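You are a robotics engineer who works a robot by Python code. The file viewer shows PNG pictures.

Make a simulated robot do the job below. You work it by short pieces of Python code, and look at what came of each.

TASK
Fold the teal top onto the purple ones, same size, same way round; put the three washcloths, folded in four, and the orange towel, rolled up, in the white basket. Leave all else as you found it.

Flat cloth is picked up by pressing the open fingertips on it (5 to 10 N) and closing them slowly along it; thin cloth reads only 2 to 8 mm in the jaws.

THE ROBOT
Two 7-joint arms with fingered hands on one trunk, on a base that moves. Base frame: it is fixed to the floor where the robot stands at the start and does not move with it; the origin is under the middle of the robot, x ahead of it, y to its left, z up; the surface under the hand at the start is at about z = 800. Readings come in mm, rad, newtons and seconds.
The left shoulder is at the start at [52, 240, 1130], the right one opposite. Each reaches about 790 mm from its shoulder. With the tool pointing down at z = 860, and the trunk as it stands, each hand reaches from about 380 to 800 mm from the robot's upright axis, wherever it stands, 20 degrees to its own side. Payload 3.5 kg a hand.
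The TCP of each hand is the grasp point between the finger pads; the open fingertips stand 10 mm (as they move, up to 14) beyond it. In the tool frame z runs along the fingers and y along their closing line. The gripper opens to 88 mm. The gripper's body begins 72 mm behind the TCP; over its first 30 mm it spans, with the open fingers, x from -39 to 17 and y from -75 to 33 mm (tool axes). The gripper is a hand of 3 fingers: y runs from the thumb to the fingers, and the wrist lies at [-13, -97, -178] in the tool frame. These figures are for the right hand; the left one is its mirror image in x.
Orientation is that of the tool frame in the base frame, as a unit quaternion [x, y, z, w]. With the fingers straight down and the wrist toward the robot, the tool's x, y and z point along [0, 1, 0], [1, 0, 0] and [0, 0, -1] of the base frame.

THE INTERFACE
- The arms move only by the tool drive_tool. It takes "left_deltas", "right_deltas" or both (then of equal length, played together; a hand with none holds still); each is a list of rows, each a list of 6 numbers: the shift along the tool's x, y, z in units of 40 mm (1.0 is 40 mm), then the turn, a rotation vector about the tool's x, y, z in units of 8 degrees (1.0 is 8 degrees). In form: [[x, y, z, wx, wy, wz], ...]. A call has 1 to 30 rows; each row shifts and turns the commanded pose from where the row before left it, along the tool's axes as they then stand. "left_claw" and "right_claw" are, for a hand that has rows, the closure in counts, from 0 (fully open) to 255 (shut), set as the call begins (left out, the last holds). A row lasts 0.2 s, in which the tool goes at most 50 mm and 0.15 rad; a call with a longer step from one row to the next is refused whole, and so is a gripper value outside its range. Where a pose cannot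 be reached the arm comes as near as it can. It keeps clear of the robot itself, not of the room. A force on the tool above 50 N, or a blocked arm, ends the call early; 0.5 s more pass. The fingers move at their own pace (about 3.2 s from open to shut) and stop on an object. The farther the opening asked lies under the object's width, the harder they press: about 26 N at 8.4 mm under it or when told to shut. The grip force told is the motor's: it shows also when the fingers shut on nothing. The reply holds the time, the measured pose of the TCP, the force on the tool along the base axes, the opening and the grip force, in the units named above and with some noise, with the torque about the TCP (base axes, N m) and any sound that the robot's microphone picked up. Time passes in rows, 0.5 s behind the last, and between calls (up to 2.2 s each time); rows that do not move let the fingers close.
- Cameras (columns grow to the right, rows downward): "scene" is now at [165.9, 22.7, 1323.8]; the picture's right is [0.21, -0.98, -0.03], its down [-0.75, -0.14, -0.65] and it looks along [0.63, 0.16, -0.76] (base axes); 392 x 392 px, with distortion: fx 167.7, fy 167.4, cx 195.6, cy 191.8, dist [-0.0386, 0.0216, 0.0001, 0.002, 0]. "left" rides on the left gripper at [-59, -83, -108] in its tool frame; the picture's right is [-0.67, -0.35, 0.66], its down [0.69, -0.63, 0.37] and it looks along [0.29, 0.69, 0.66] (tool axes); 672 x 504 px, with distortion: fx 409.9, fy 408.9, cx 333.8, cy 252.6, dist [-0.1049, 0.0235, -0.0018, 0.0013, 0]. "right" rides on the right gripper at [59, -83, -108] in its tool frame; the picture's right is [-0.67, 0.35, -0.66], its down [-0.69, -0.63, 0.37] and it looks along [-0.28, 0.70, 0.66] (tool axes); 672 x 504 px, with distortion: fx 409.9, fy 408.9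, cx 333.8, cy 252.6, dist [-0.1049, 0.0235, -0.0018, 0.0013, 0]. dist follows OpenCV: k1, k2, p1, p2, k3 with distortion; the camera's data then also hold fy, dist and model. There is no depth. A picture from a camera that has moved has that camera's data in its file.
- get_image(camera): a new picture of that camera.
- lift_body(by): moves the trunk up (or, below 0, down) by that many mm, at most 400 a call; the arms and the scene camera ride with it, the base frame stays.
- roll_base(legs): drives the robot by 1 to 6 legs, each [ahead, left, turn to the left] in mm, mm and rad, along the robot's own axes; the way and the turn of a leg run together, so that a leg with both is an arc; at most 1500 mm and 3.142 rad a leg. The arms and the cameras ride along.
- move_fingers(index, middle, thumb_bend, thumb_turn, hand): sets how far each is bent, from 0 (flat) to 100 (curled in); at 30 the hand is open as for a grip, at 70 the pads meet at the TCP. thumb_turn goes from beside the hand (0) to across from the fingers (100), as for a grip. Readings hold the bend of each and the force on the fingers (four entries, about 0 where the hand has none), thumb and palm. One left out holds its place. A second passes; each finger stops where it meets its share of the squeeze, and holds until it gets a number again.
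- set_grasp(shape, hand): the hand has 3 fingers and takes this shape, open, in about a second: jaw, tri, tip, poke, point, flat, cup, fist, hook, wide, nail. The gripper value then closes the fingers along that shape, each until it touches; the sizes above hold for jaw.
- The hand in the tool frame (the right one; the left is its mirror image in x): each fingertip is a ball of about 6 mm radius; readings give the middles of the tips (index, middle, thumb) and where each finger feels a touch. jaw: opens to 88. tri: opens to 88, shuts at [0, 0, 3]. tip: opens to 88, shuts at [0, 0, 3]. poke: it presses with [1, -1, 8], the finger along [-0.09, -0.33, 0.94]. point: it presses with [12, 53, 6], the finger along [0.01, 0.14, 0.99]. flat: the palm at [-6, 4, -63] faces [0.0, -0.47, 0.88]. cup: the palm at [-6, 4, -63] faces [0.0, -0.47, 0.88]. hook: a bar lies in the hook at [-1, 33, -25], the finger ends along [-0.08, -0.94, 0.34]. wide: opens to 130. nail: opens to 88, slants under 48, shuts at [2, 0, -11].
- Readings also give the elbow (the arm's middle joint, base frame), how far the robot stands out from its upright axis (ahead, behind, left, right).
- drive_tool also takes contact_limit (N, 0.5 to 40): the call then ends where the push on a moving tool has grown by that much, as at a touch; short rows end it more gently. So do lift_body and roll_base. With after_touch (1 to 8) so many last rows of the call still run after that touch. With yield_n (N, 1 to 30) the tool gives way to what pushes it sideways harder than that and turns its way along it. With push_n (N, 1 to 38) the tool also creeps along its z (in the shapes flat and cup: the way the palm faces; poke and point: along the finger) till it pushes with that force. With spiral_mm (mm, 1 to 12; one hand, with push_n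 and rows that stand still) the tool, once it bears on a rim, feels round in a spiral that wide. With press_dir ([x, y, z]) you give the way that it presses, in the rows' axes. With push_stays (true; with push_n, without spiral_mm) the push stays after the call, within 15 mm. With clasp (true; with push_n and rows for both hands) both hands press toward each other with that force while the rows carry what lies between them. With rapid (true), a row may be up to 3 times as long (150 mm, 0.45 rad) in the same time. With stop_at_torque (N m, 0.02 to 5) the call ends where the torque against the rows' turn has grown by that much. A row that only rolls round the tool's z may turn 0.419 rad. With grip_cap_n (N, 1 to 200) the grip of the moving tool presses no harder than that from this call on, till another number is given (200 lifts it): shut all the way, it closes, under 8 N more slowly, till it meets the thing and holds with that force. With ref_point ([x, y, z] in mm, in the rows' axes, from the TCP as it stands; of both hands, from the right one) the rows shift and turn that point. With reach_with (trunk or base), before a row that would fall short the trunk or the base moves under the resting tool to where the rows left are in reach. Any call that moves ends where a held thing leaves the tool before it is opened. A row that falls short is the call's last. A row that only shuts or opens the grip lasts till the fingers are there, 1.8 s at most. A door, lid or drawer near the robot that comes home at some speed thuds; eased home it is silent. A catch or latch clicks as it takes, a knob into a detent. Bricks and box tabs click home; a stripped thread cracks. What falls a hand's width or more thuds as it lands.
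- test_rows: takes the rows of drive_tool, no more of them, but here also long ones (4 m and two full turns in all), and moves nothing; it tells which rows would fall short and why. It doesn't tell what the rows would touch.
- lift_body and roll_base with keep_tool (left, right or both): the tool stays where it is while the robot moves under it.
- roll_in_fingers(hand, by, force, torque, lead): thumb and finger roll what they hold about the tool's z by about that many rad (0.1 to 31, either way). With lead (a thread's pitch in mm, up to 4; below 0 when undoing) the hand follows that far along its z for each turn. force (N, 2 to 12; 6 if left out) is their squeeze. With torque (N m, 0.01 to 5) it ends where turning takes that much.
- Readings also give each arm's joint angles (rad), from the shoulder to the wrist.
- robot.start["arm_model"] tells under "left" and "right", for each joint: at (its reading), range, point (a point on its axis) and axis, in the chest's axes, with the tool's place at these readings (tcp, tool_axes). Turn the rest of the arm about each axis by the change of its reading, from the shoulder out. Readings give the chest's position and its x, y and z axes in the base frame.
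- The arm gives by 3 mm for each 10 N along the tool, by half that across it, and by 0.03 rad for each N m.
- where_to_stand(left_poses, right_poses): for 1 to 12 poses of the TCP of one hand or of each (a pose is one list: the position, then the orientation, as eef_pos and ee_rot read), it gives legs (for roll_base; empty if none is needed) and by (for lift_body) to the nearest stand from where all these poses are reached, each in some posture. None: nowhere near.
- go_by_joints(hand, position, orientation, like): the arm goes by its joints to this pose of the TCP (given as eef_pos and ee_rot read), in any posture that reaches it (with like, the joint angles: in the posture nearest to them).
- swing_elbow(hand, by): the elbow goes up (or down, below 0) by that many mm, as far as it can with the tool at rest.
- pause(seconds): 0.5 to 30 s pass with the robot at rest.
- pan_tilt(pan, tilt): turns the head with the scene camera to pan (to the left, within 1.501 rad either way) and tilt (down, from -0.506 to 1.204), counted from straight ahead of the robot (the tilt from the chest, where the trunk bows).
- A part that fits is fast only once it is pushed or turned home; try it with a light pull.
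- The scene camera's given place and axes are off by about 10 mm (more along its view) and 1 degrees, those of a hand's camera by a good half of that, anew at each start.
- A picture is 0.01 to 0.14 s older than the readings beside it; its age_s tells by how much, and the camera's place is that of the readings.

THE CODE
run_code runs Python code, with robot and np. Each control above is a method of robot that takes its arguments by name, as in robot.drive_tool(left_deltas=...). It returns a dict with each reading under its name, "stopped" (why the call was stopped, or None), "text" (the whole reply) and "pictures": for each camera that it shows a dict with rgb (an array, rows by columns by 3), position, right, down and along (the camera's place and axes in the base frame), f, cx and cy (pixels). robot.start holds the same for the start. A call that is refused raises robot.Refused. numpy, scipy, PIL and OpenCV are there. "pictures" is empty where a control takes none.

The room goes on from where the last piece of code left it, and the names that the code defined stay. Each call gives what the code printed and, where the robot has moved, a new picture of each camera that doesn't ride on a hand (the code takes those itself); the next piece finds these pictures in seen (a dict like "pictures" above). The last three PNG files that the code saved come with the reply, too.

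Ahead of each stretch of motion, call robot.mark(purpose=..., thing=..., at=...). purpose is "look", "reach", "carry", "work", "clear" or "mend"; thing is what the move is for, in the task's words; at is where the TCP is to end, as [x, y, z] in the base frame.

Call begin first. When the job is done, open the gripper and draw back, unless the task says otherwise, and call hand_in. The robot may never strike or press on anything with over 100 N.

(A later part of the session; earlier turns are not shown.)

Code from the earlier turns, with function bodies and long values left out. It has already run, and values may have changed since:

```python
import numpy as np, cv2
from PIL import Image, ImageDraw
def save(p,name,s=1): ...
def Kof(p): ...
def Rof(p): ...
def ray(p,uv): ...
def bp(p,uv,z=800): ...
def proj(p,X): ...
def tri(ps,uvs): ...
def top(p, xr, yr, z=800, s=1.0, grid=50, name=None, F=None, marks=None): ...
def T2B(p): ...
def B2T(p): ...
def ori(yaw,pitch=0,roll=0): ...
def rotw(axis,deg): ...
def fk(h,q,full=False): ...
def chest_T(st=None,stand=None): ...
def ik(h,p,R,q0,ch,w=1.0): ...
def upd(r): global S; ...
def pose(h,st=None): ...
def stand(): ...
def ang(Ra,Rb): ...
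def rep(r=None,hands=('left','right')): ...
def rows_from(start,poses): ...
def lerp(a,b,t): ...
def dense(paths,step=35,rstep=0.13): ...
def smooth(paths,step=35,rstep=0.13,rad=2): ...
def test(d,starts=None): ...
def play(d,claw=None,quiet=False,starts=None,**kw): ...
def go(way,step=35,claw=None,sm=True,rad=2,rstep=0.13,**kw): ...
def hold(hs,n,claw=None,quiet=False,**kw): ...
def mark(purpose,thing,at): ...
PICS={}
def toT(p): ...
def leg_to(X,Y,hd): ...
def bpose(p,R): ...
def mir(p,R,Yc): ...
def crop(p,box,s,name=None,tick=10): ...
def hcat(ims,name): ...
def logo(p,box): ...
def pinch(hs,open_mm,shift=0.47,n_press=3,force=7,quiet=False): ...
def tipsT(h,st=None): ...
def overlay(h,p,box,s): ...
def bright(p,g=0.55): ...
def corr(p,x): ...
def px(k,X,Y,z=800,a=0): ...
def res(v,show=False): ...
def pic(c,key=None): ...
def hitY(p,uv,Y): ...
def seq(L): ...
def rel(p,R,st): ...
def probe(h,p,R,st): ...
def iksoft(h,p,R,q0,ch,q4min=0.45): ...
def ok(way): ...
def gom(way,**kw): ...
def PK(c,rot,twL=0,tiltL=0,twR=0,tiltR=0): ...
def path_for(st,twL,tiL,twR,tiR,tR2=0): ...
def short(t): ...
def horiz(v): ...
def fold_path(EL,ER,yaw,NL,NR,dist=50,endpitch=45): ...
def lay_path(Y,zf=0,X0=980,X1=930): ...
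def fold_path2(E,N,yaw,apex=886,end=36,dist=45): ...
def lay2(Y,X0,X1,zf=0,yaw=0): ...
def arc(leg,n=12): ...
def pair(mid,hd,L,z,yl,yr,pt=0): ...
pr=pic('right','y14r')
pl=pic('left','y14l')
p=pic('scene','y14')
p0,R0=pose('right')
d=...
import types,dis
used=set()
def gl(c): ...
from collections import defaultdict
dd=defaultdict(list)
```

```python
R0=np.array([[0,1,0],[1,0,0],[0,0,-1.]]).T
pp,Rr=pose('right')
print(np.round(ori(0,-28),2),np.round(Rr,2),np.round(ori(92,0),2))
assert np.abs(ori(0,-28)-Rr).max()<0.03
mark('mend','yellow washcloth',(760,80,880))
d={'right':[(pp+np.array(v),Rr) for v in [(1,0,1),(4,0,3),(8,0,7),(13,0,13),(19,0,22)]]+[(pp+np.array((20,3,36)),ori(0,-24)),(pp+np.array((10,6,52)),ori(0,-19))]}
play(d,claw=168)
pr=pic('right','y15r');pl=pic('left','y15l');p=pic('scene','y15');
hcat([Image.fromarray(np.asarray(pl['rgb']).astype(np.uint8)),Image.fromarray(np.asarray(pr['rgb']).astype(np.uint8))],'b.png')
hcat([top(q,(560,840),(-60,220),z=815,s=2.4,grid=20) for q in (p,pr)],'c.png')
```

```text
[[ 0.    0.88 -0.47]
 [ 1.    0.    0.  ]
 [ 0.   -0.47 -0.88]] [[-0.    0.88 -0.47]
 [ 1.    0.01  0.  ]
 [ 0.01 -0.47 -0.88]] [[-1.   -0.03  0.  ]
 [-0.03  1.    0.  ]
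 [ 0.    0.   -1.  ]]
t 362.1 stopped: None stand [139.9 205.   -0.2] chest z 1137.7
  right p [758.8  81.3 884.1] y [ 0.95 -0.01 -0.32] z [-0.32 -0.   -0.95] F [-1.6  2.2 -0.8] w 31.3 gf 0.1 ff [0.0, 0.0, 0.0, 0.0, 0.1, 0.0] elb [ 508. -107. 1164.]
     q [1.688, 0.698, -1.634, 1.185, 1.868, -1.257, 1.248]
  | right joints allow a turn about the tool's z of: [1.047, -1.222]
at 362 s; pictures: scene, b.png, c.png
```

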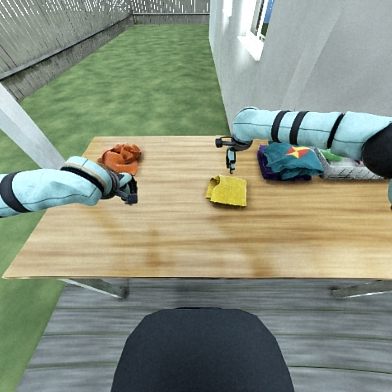

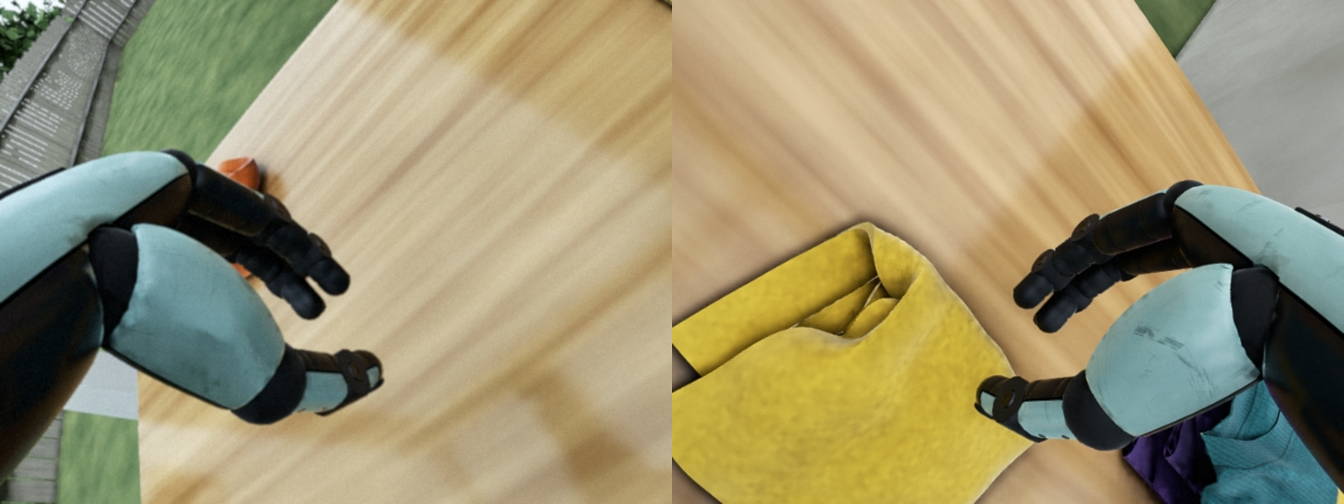

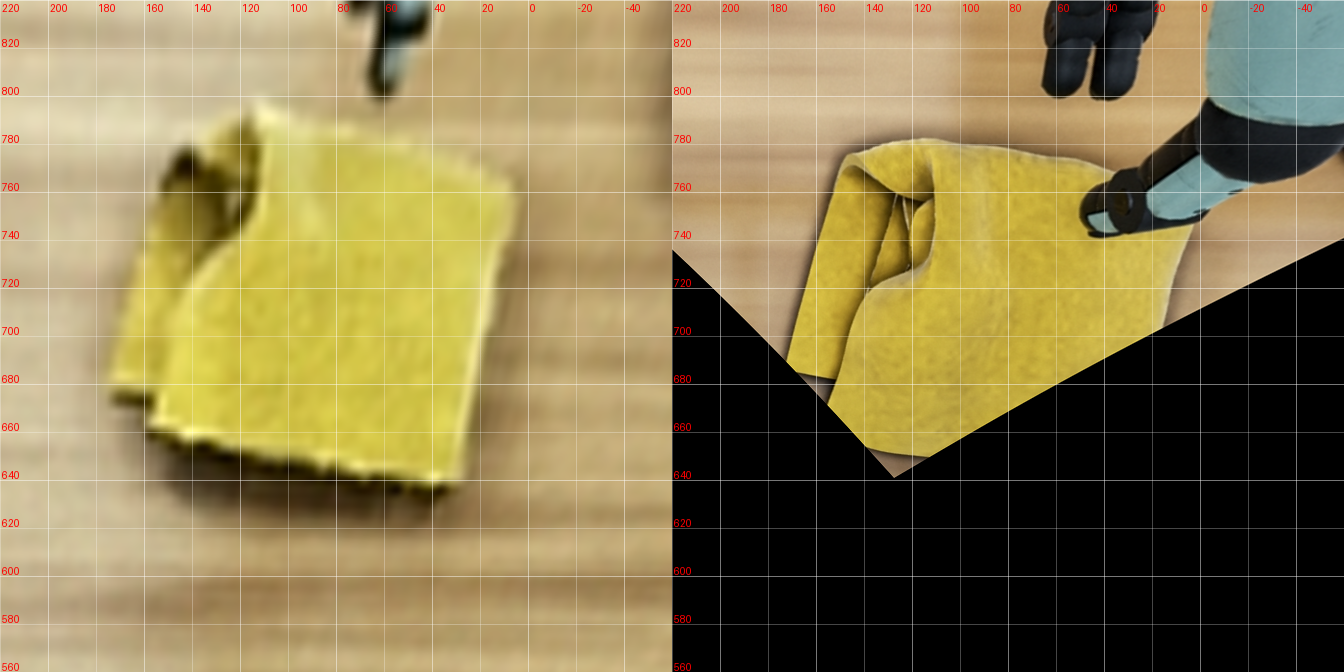

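```python
mark('mend','yellow washcloth',(766,69,818))
gom({'right':[((765,72,850),ori(-8,-17)),((766,69,830),ori(-11,-17)),((766,69,820),ori(-11,-17))]},step=20,claw=150)
print(tipsT('right'))
r=pinch(['right'],36,shift=-0.45,n_press=3,force=5)
pr=pic('right','y16r');pl=pic('left','y16l');p=pic('scene','y16');
hcat([Image.fromarray(np.asarray(pl['rgb']).astype(np.uint8)),Image.fromarray(np.asarray(pr['rgb']).astype(np.uint8))],'b.png')
hcat([top(q,(560,840),(-60,220),z=815,s=2.4,grid=20) for q in (p,pr)],'c.png')
```

```text
t 363.5 stopped: None stand [139.9 205.   -0.2] chest z 1137.7
  right p [766.9  69.  820.4] y [ 0.94 -0.18 -0.29] z [-0.29  0.06 -0.96] F [0.  1.1 2.3] w 36.5 gf 0.1 ff [0.1, 0.0, 0.1, 0.1, 0.0, 0.1] elb [ 510.  -99. 1129.]
     q [1.595, 0.635, -1.688, 1.11, 1.724, -1.154, 1.436]
  | right joints allow a turn about the tool's z of: [0.873, -1.222]
[[789.73567079  69.98791729 810.69424188]
 [787.39145668  55.16306883 810.38034936]
 [742.7173595   73.43038461 826.54977161]]
t 364.6 stopped: None stand [139.9 205.   -0.2] chest z 1137.7
  right p [765.9  69.2 818.4] y [ 0.94 -0.18 -0.29] z [-0.29  0.06 -0.96] F [-0.2  1.   2.9] w 37.0 gf 0.1 ff [0.0, 0.1, 0.1, 0.0, 0.0, 0.0] elb [ 509. -100. 1128.]
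     q [1.592, 0.635, -1.688, 1.112, 1.721, -1.152, 1.438]
  | right joints allow a turn about the tool's z of: [0.873, -1.222]
t 367.1 stopped: None stand [139.9 205.   -0.2] chest z 1137.7
  right p [748.7  72.  819.8] y [ 0.94 -0.18 -0.29] z [-0.29  0.06 -0.96] F [-0.4  1.5  3. ] w 1.9 gf 26.3 ff [0.0, 0.0, 0.0, 0.1, 0.0, 0.0] elb [ 507. -110. 1136.]
     q [1.606, 0.677, -1.707, 1.229, 1.684, -1.155, 1.529]
  | right joints allow a turn about the tool's z of: [1.047, -1.396]
   tips [[5.8, 2.9, 3.7], [-9.0, 4.7, 3.2], [-0.9, -14.2, 3.7]]
at 367 s; pictures: scene, b.png, c.png
```

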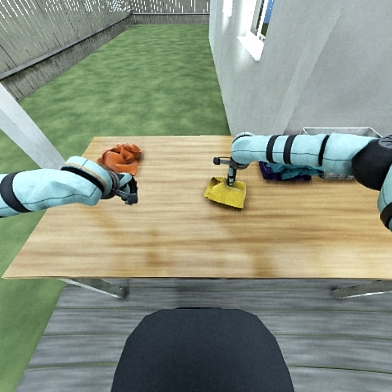

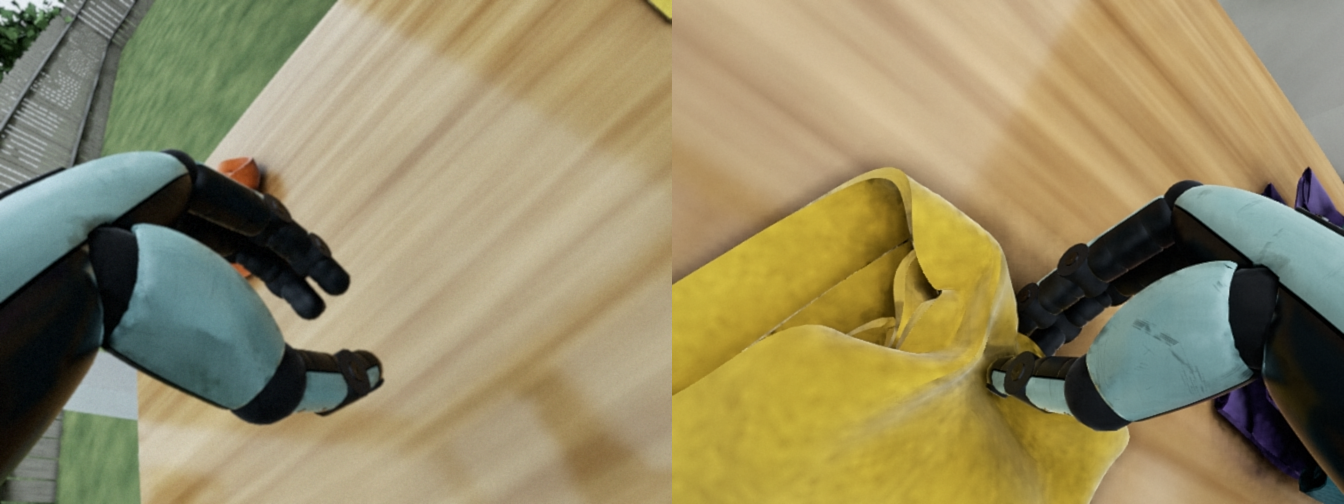

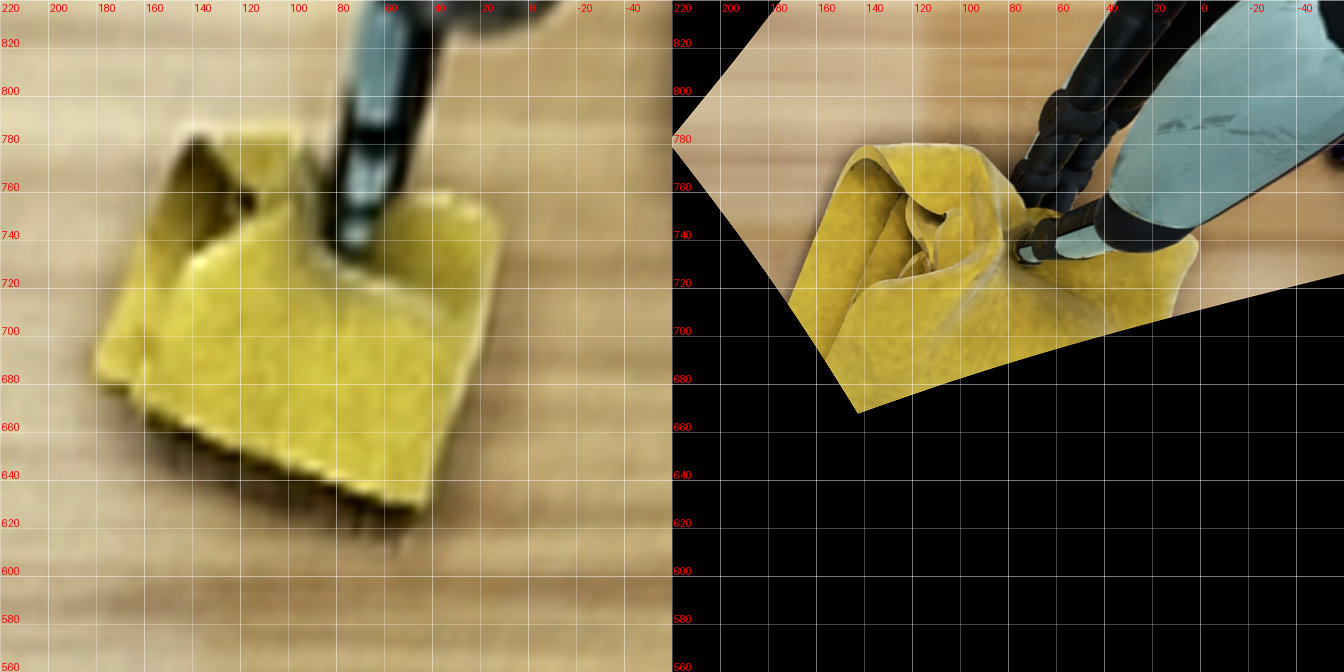

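```python
mark('carry','yellow washcloth',(660,15,1000))
gom({'right':[((738,74,865),ori(-10,-14)),((700,72,930),ori(-6,-7)),((668,45,985),ori(0,0)),((660,15,1000),ori(0,4))]},step=28)
pr=pic('right','y17r');pl=pic('left','y17l');p=pic('scene','y17');
crop(bright(pr,0.6),(0,200,560,504),2.2,name='b.png',tick=20)
crop(bright(p,0.7),(220,145,310,220),9,name='c.png')
```

```text
t 370.2 stopped: None stand [139.9 205.   -0.2] chest z 1136.2
  right p [660.8  15.  998.5] y [1.   0.   0.07] z [ 0.07 -0.   -1.  ] F [-0.2  0.1 -0.9] w 0.0 gf 25.9 ff [0.0, 0.0, 0.1, 0.1, 0.0, 0.0] elb [ 413. -238. 1251.]
     q [1.909, 1.293, -1.698, 2.135, 1.391, -1.267, 1.81]
  | right joints allow a turn about the tool's z of: [1.745, -2.269]
at 371 s; pictures: scene, b.png, c.png
```

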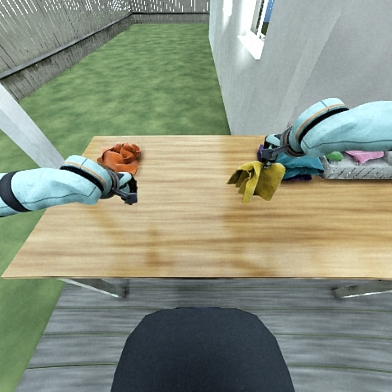

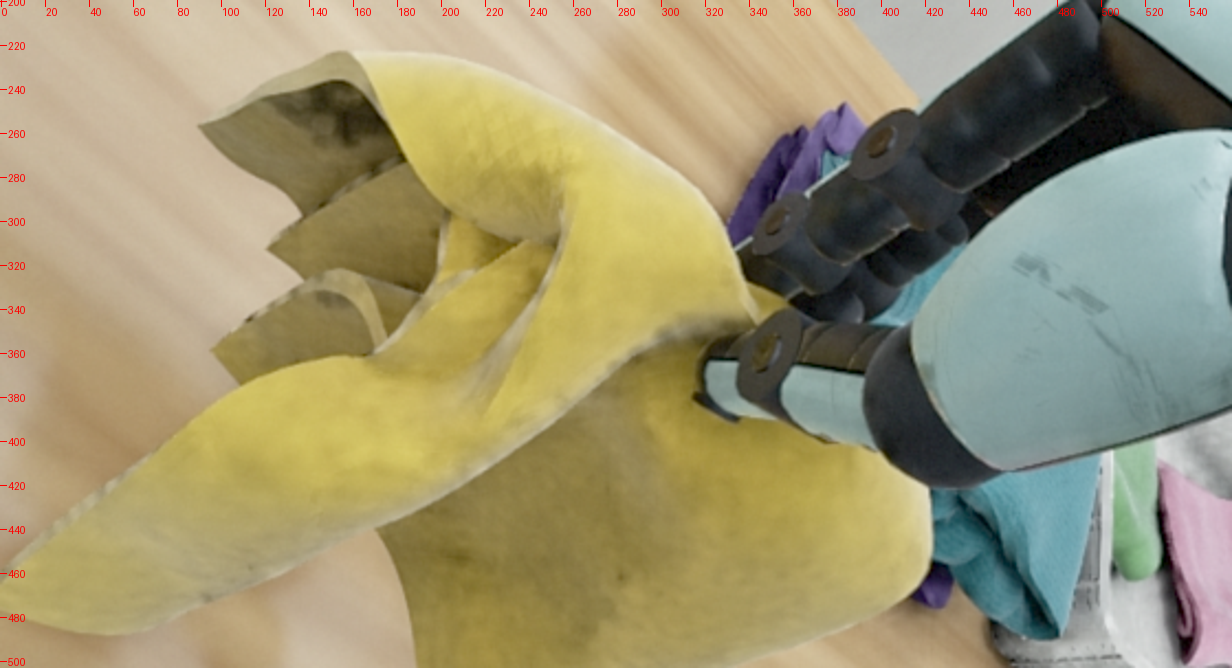

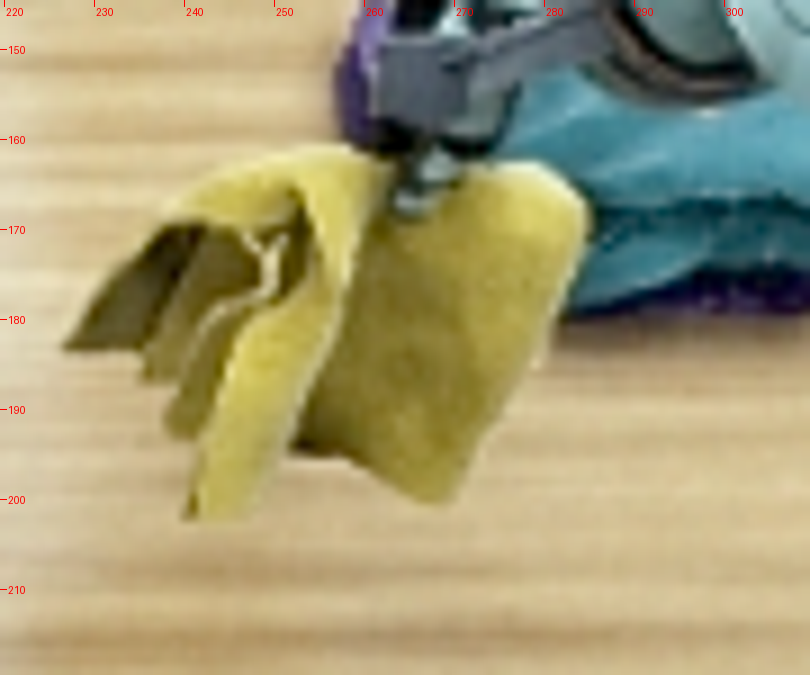

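```python
for n_,a_,b_ in [('far outer',(226.5,183.5),(90,257)),('far inner',(235,187),(120,312)),('near inner',(238,193),(96,358))]:
    print(n_,tri([p,pr],[a_,b_]))
for n_,uv in [('near outer',(240,202)),('near outer b',(247,202)),('valley',(252,194.5)),('closed',(268,200.5))]:
    print(n_,[np.round(bp(p,uv,z)).tolist() for z in (870,885,900)])
ST=(180,-175,0)
for Y in (-405,-430):
  for X0 in (1015,1025,1035):
    print(Y,X0,short(test({'right':[rel(a,b,ST) for a,b in lay2(Y,X0,928,zf=22)]})))
print(arc(leg_to(*ST)))
top(PICS['s_now'],(760,1100),(-680,-280),z=825,s=2.4,grid=20,name='c.png')
```

```text
far outer (array([679.79440709, 105.10408171, 888.09442816]), [0.9670360453651669, 0.9670360453651912])
far inner (array([673.84257944,  74.80897142, 875.90645484]), [0.8033018740265527, 0.8033018740266158])
near inner (array([647.724156  ,  68.22085601, 875.25574788]), [0.3182152094801316, 0.31821520948017473])
near outer [[615.0, 66.0, 870.0], [604.0, 71.0, 885.0], [594.0, 75.0, 900.0]]
near outer b [[614.0, 43.0, 870.0], [604.0, 49.0, 885.0], [594.0, 54.0, 900.0]]
valley [[645.0, 20.0, 870.0], [633.0, 26.0, 885.0], [622.0, 33.0, 900.0]]
closed [[620.0, -27.0, 870.0], [609.0, -19.0, 885.0], [599.0, -12.0, 900.0]]
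-405 1015 OK
-405 1025 OK
-405 1035 right hand would fall short: row 3, 4 (row 3: the arm is stretched; short by 11.0 mm and 0.017 rad; another posture
-430 1015 OK
-430 1025 OK
-430 1035 right hand would fall short: row 3, 4 (row 3: the arm is stretched; short by 12.0 mm and 0.017 rad; another posture
[[ 139.9  205.    -0.2]
 [ 143.5  170.5   -0.2]
 [ 147.1  135.9   -0.2]
 [ 150.7  101.4   -0.2]
 [ 154.3   66.8   -0.1]
 [ 158.    32.3   -0.1]
 [ 161.6   -2.3   -0.1]
 [ 165.3  -36.8   -0.1]
 [ 168.9  -71.4   -0.1]
 [ 172.6 -105.9   -0. ]
 [ 176.3 -140.5   -0. ]
 [ 180.  -175.     0. ]]
at 372 s; pictures: scene, c.png
```

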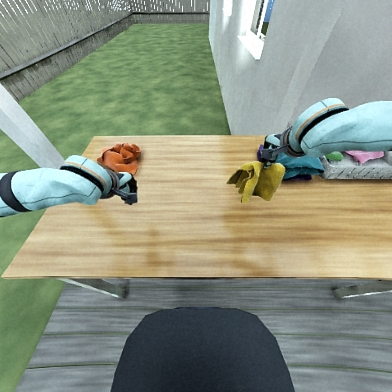

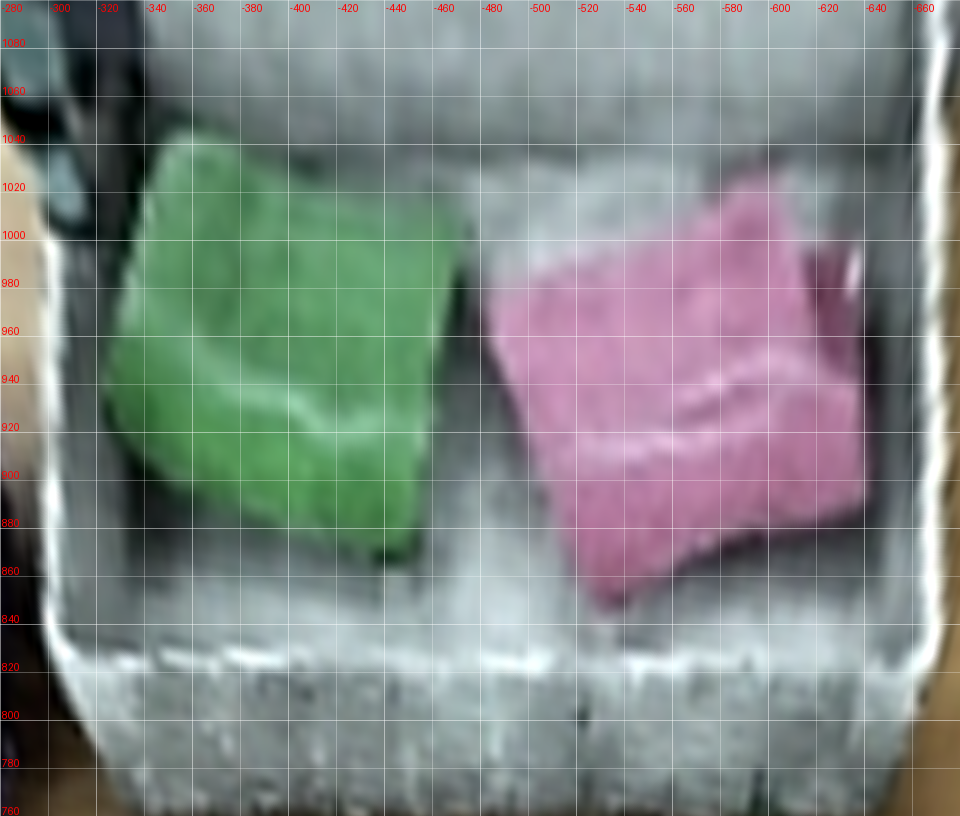

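```python
mark('carry','yellow washcloth',(700,-375,1000))
r=upd(robot.roll_base(legs=[leg_to(178,-185,0)]));rep(r);print(stand())
p=pic('scene','y18');pr=pic('right','y18r')
save(p,'a.png',2);save(pr,'b.png',1)
def lay3(Y0,Y1,X0,X1,zf):
    L=lay2(Y0,X0,X1,zf=zf);Ys=[Y0+12,Y0,Y0,Y0,Y0+(Y1-Y0)*.4,Y0+(Y1-Y0)*.8,Y1,Y1]
    L=[(np.array([a[0],y,a[2]]),R) for (a,R),y in zip(L,Ys)]
    return [(np.array([750,Y0+28,1022.]),ori(0,10)),(L[0][0],ori(0,20))]+L[1:]
print(test({'right':lay3(-422,-438,1022,925,24)}))
```

```text
t 375.0 stopped: None stand [ 179.1 -184.3    0.4] chest z 1136.2
  left p [638.4  14.4 925. ] y [1. 0. 0.] z [ 0.  0. -1.] F [-0.6 -0.3 -0.7] w 25.9 gf 0.0 ff [0.0, 0.1, 0.1, 0.0, 0.1, 0.0] elb [ 432.  295. 1116.]
     q [1.143, 1.255, -1.021, 2.314, 1.318, -1.656, 1.868]
  right p [ 700.7 -370.9  998.2] y [1.   0.01 0.06] z [ 0.06  0.   -1.  ] F [-0.7 -0.7  0. ] w 0.0 gf 25.9 ff [0.0, 0.0, 0.0, 0.0, 0.0, 0.0] elb [ 453. -625. 1251.]
     q [1.908, 1.293, -1.698, 2.133, 1.395, -1.264, 1.81]
[ 179.05941611 -184.32098498    0.41825919]
every row is in reach
right fingertips at the last pose, as now bent (base frame): [[997.0, -236.0, 858.0], [1002.0, -250.0, 857.0], [985.0, -243.0, 853.0]]
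at 376 s; pictures: scene, a.png, b.png
```

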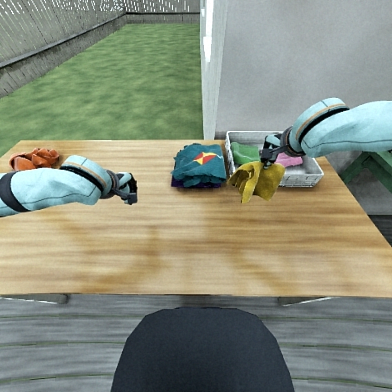

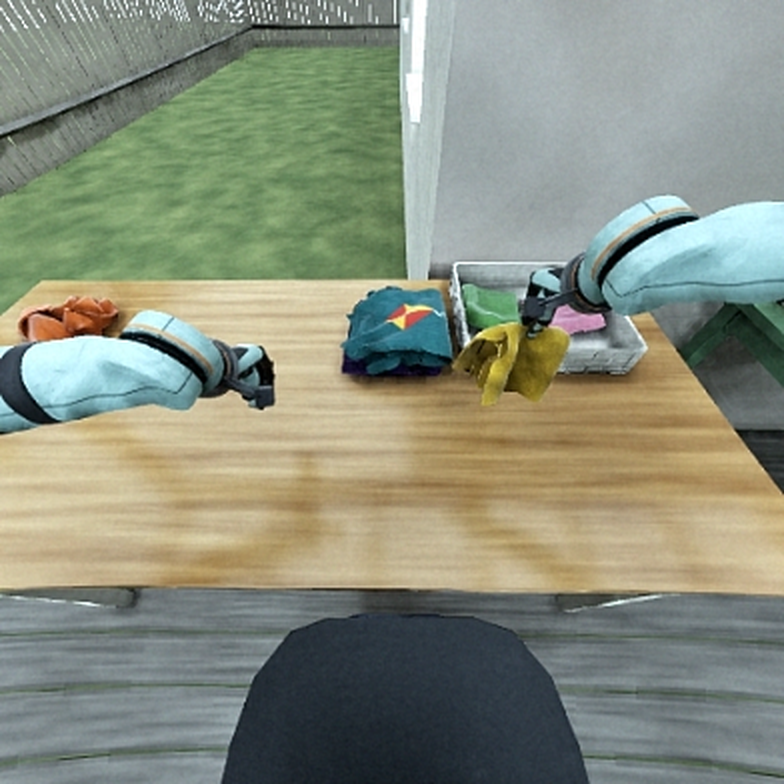

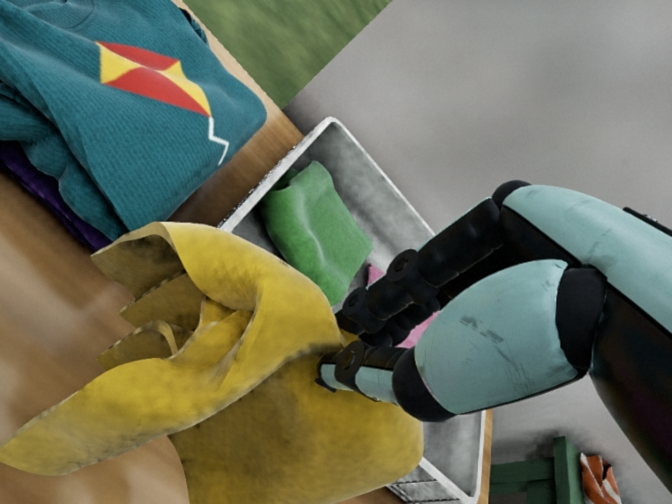

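```python
L3=lay3(-422,-438,1020,925,24)
mark('carry','yellow washcloth',(925,-438,860))
gom({'right':L3[:4]},step=32)
p=pic('scene','y19');pr=pic('right','y19r')
crop(bright(p,0.8),(205,115,325,200),7,name='a.png');save(pr,'b.png',1.5)
```

```text
t 380.4 stopped: None stand [ 179.1 -184.2    0.5] chest z 1136.8
  right p [1019.5 -421.5  967.3] y [ 0.77 -0.    0.64] z [ 0.64 -0.   -0.77] F [ 1.7 -2.2 -2. ] w 0.0 gf 26.0 ff [0.0, 0.1, 0.0, 0.0, 0.0, 0.0] elb [ 550. -480. 1103.]
     q [1.503, 0.595, -1.431, 0.565, 0.239, -0.305, 1.658]
  | right joints allow a turn about the tool's z of: [0.524, -0.349]
at 381 s; pictures: scene, a.png, b.png
```

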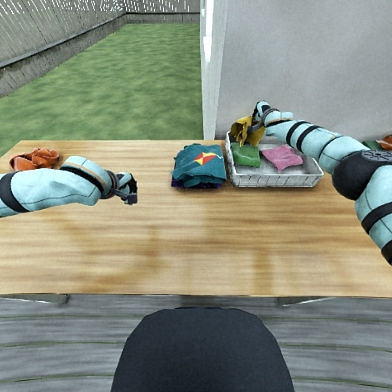

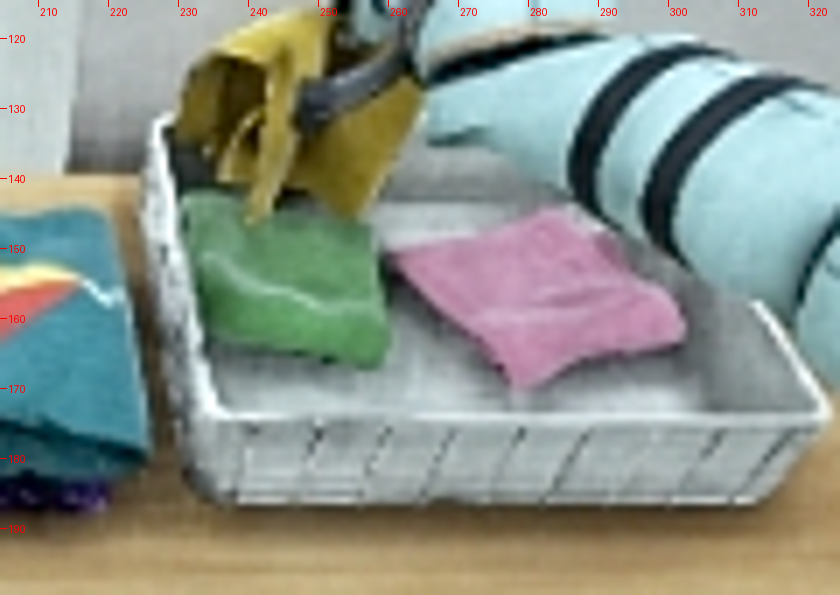

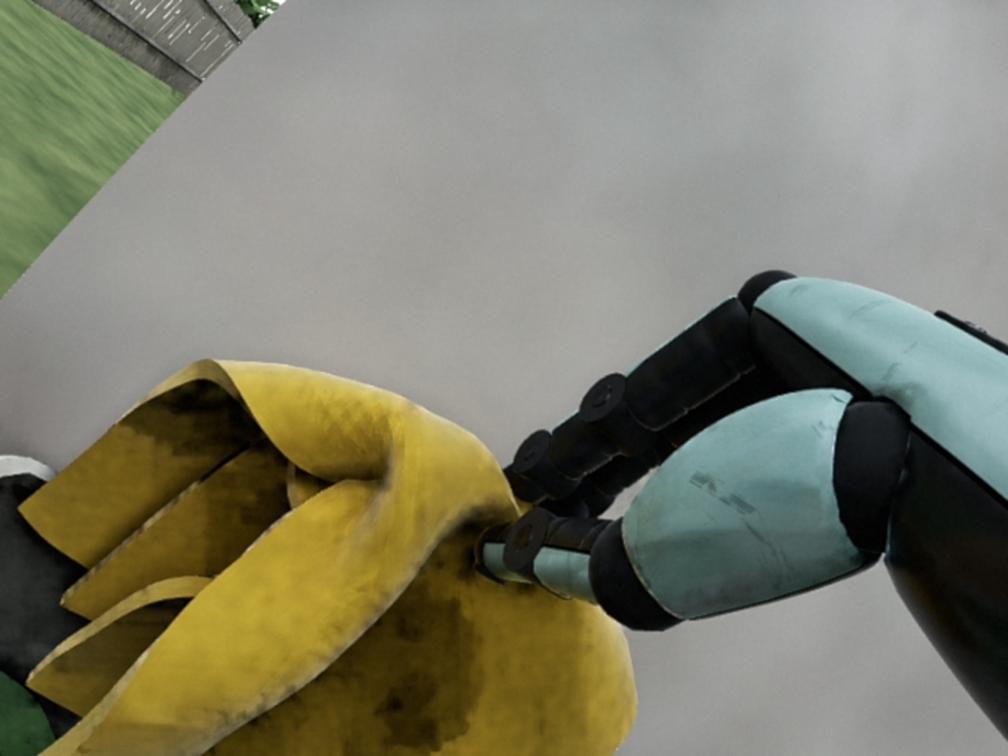

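```python
Lz=[((1014,-426,946),ori(0,40)),((975,-436,928),ori(0,36)),((950,-443,900),ori(0,31)),((930,-446,873),ori(0,26)),((924,-446,860),ori(0,23))]
gom({'right':Lz},step=20)
p=pic('scene','y20');pr=pic('right','y20r')
crop(bright(p,0.8),(205,115,325,200),7,name='a.png');save(pr,'b.png',1.5)
```

```text
t 383.2 stopped: None stand [ 179.1 -184.2    0.4] chest z 1136.2
  right p [ 923.5 -446.   860. ] y [0.92 0.   0.39] z [ 0.39  0.   -0.92] F [ 1.2 -1.6 -0.4] w 0.0 gf 26.8 ff [0.0, 0.1, 0.0, 0.0, 0.0, 0.0] elb [ 518. -564. 1102.]
     q [1.403, 0.871, -1.557, 1.107, 0.565, -0.546, 1.614]
  | right joints allow a turn about the tool's z of: [1.396, -1.047]
at 383 s; pictures: scene, a.png, b.png
```

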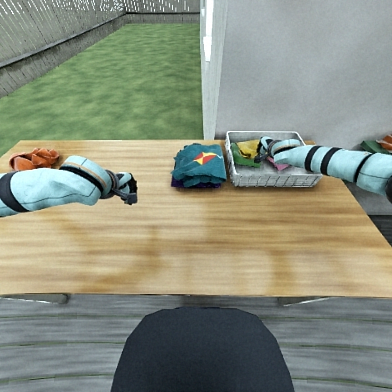

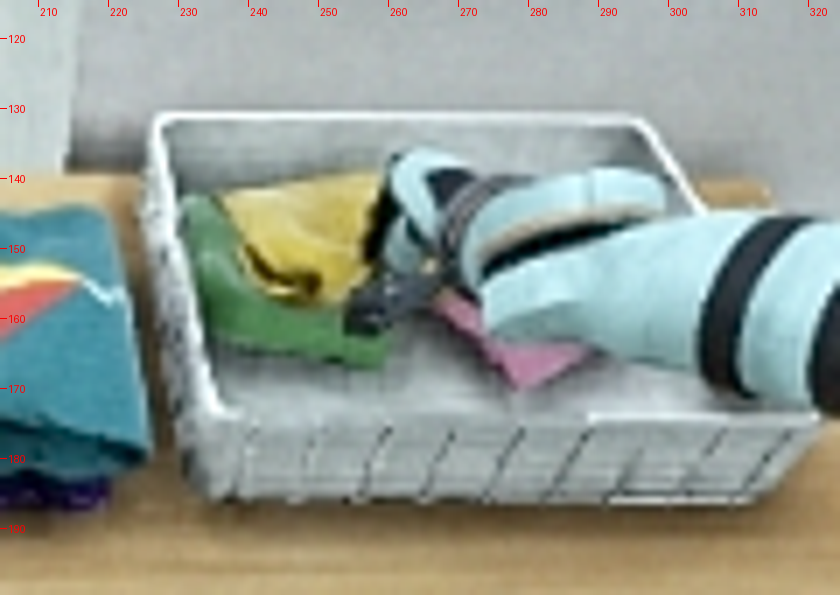

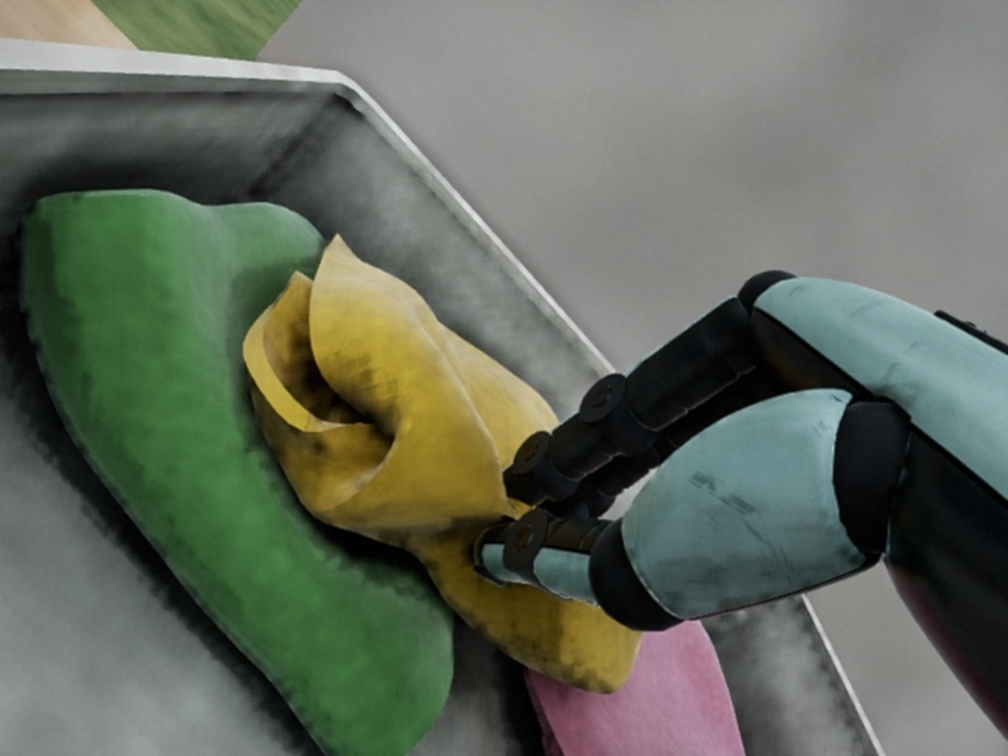

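```python
mark('clear','yellow washcloth',(870,-440,950))
pp,Rr=pose('right')
d={'right':[(pp+np.array(v),Rr) for v in [(-4,0,0),(-9,0,1),(-15,0,4),(-22,0,9),(-28,0,17),(-34,1,34)]]+[(pp+np.array((-42,3,62)),ori(0,17)),(pp+np.array((-54,6,88)),ori(0,10))]}
play(d,claw=168)
p=pic('scene','y21');pr=pic('right','y21r')
crop(bright(p,0.8),(205,115,325,200),7,name='a.png');save(pr,'b.png',1.5)
hcat([top(q,(840,1100),(-600,-300),z=845,s=2.2,grid=20) for q in (p,pr)],'c.png')
```

```text
t 386.0 stopped: None stand [ 179.1 -184.2    0.5] chest z 1136.4
  right p [ 869.3 -439.4  947.9] y [0.98 0.   0.18] z [ 0.18 -0.   -0.98] F [ 0.1 -0.9 -0.5] w 30.0 gf 0.0 ff [0.0, 0.0, 0.1, 0.0, 0.0, 0.0] elb [ 502. -588. 1197.]
     q [1.714, 1.07, -1.73, 1.405, 1.269, -0.771, 1.304]
  | right joints allow a turn about the tool's z of: [1.571, -0.175]
at 386 s; pictures: scene, a.png, b.png, c.png
```

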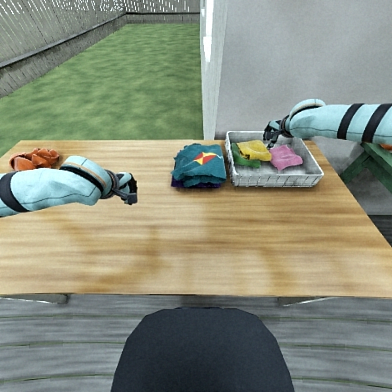

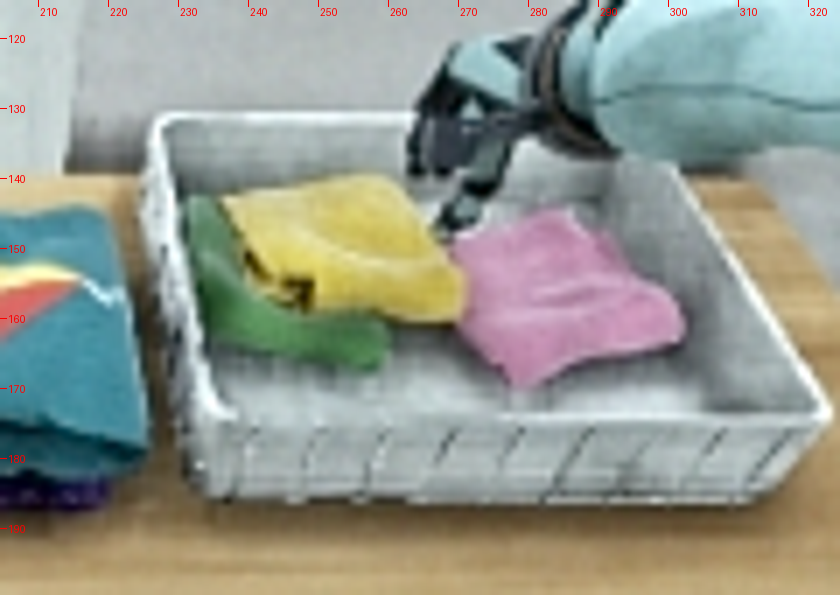

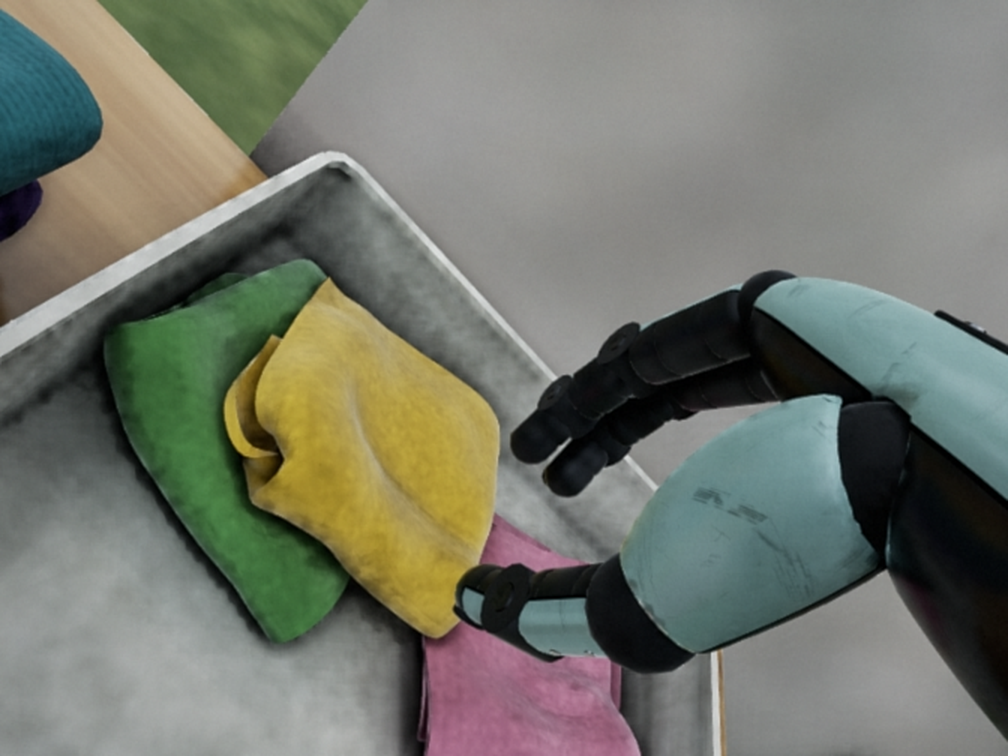

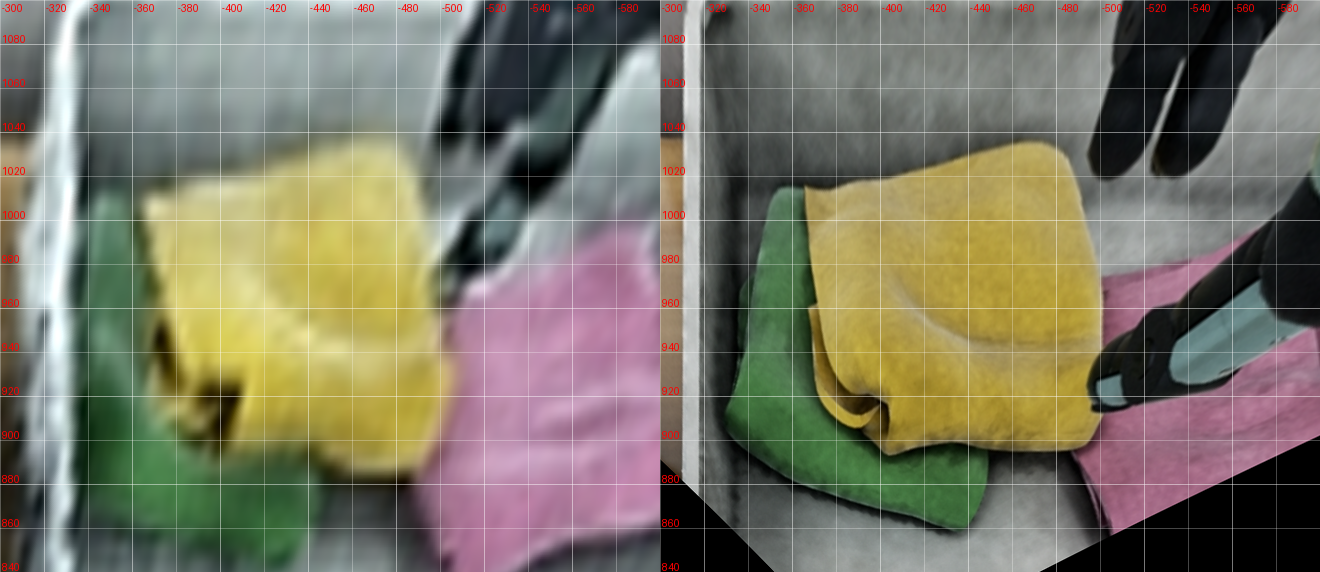

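```python
ims=[]
for k in PICS:
    q=PICS[k]
    uv=proj(q,np.array([[920,570,830]]))[0];H_,W_=np.asarray(q['rgb']).shape[:2]
    if 0<uv[0]<W_ and 0<uv[1]<H_ and W_>400: print(k,np.round(q['position']),np.round(uv))
hcat([crop(bright(PICS['y0l'],0.8),(200,230,480,460),2.5,tick=20),crop(bright(PICS['y7l'],0.8),(40,330,260,504),3.2,tick=20)],'a.png')
hcat([crop(bright(PICS['y10r'],0.8),(400,45,530,200),4.5,tick=20),crop(bright(PICS['y14'],0.8),(90,135,150,185),12,tick=10)],'b.png')
```

```text
0left [ 374.  280. 1060.] [145. 290.]
1left [ 409.  630. 1061.] [344.  28.]
3left [478. 682. 941.] [101. 250.]
9right [391.  89. 948.] [638. 322.]
9left [ 511.  672. 1048.] [174. 382.]
colR [385.  89. 944.] [643. 328.]
y0l [ 685.  385. 1050.] [305. 348.]
y6l [ 477.  253. 1134.] [298. 355.]
y7l [702. 252. 986.] [124. 408.]
y10r [543. 117. 989.] [478. 110.]
y10l [ 518.  345. 1027.] [198. 230.]
y11r [588. 117. 919.] [610. 251.]
y11l [ 518.  345. 1027.] [199. 229.]
y12l [ 518.  344. 1027.] [198. 230.]
y14l [ 518.  345. 1027.] [198. 230.]
y15l [ 518.  345. 1027.] [199. 229.]
y16l [ 518.  345. 1027.] [199. 229.]
y17l [ 518.  344. 1027.] [198. 230.]
at 386 s; pictures: a.png, b.png
```

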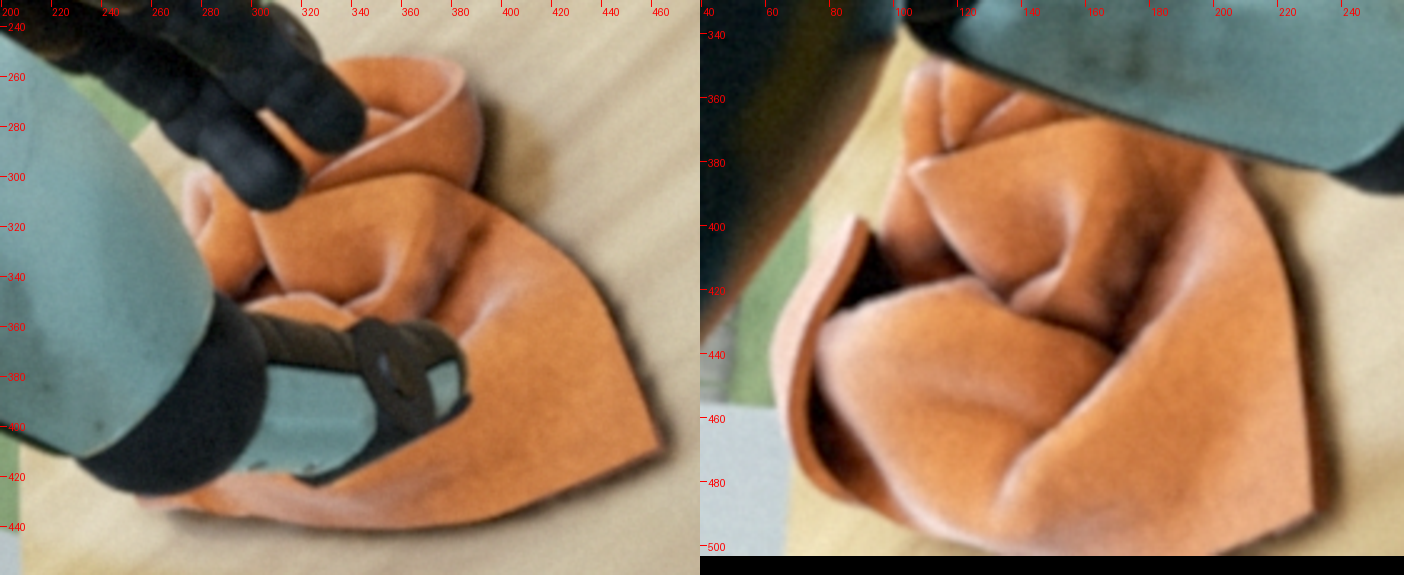

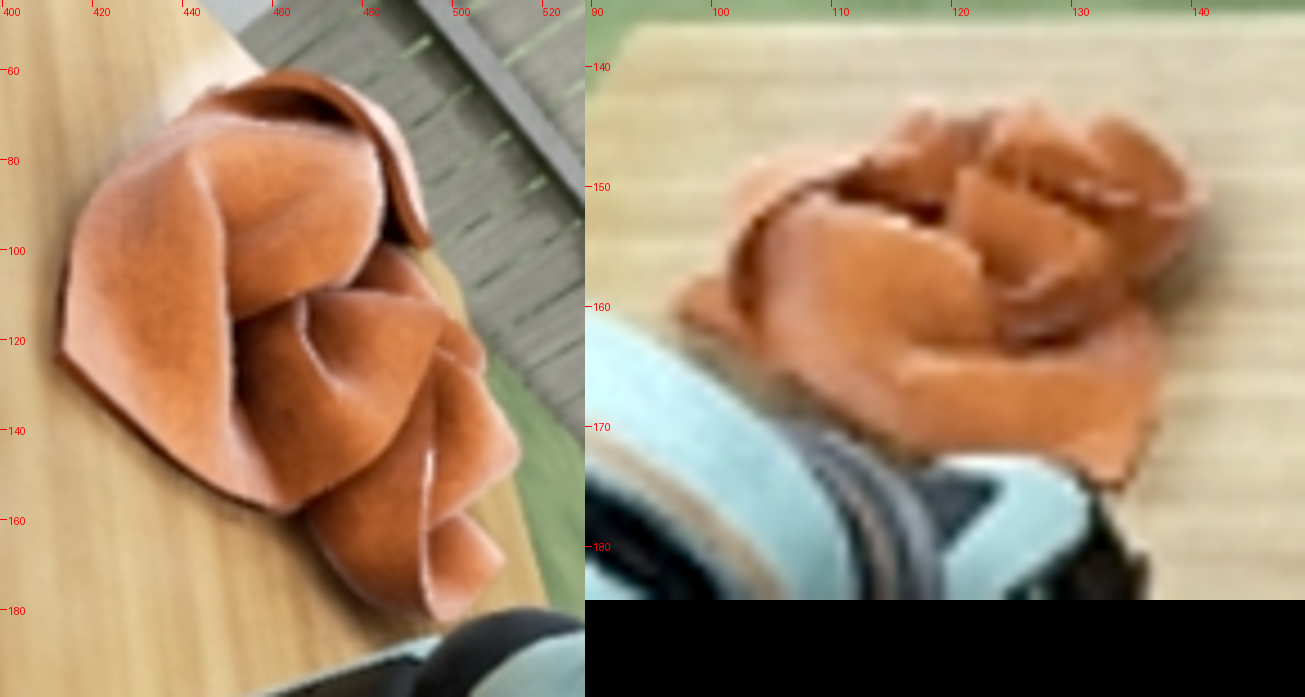

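```python
ST=(150,555,0)
for h,a,R in [('right',(830,495,815),ori(-18)),('left',(800,680,815),ori(-40)),('left',(560,685,1290),ori(0,30)),('right',(560,425,1290),ori(0,30)),('left',(800,685,840),ori(0,-30)),('right',(800,425,840),ori(0,-30)),('left',(740,685,840),ori(0,-55)),('right',(740,425,840),ori(0,-55))]:
    print(h,a,short(test({h:[rel(a,R,ST)]})))
mark('reach','orange towel',(840,300,948))
r=upd(robot.roll_base(legs=[leg_to(*ST)]));rep(r);print(stand())
p=pic('scene','o0');pr=pic('right','o0r');pl=pic('left','o0l')
hcat([Image.fromarray(np.asarray(pl['rgb']).astype(np.uint8)),Image.fromarray(np.asarray(pr['rgb']).astype(np.uint8))],'b.png')
top(p,(740,1100),(400,760),z=815,s=2.4,grid=20,name='c.png')
```

```text
right (830, 495, 815) OK
left (800, 680, 815) OK
left (560, 685, 1290) OK
right (560, 425, 1290) OK
left (800, 685, 840) OK
right (800, 425, 840) right hand would fall short: row 1 (row 1: the arm is stretched; short by 7.0 mm and 0.035 rad; the last pose is in
left (740, 685, 840) left hand would fall short: row 1 (row 1: the arm is stretched; short by 18.0 mm and 0.105 rad; the last pose is in
right (740, 425, 840) right hand would fall short: row 1 (row 1: the arm is stretched; short by 38.0 mm and 0.227 rad; the last pose is i
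t 390.2 stopped: None stand [154.5 555.   -0.5] chest z 1136.4
  left p [616.2 750.  925.2] y [ 1.   -0.01 -0.  ] z [-0. -0. -1.] F [-0.2  0.6  0.1] w 25.9 gf 0.1 ff [0.0, 0.1, 0.0, 0.0, 0.0, 0.0] elb [ 412. 1033. 1116.]
     q [1.141, 1.257, -1.021, 2.316, 1.318, -1.656, 1.868]
  right p [843.3 292.6 947.1] y [ 0.98 -0.01  0.18] z [ 0.18 -0.   -0.98] F [-0.9 -0.3 -0.4] w 30.0 gf 0.1 ff [0.1, 0.1, 0.0, 0.0, 0.1, 0.0] elb [ 474.  150. 1197.]
     q [1.714, 1.066, -1.728, 1.401, 1.269, -0.77, 1.302]
[154.48485922 554.96187101  -0.49847328]
at 390 s; pictures: scene, b.png, c.png
```

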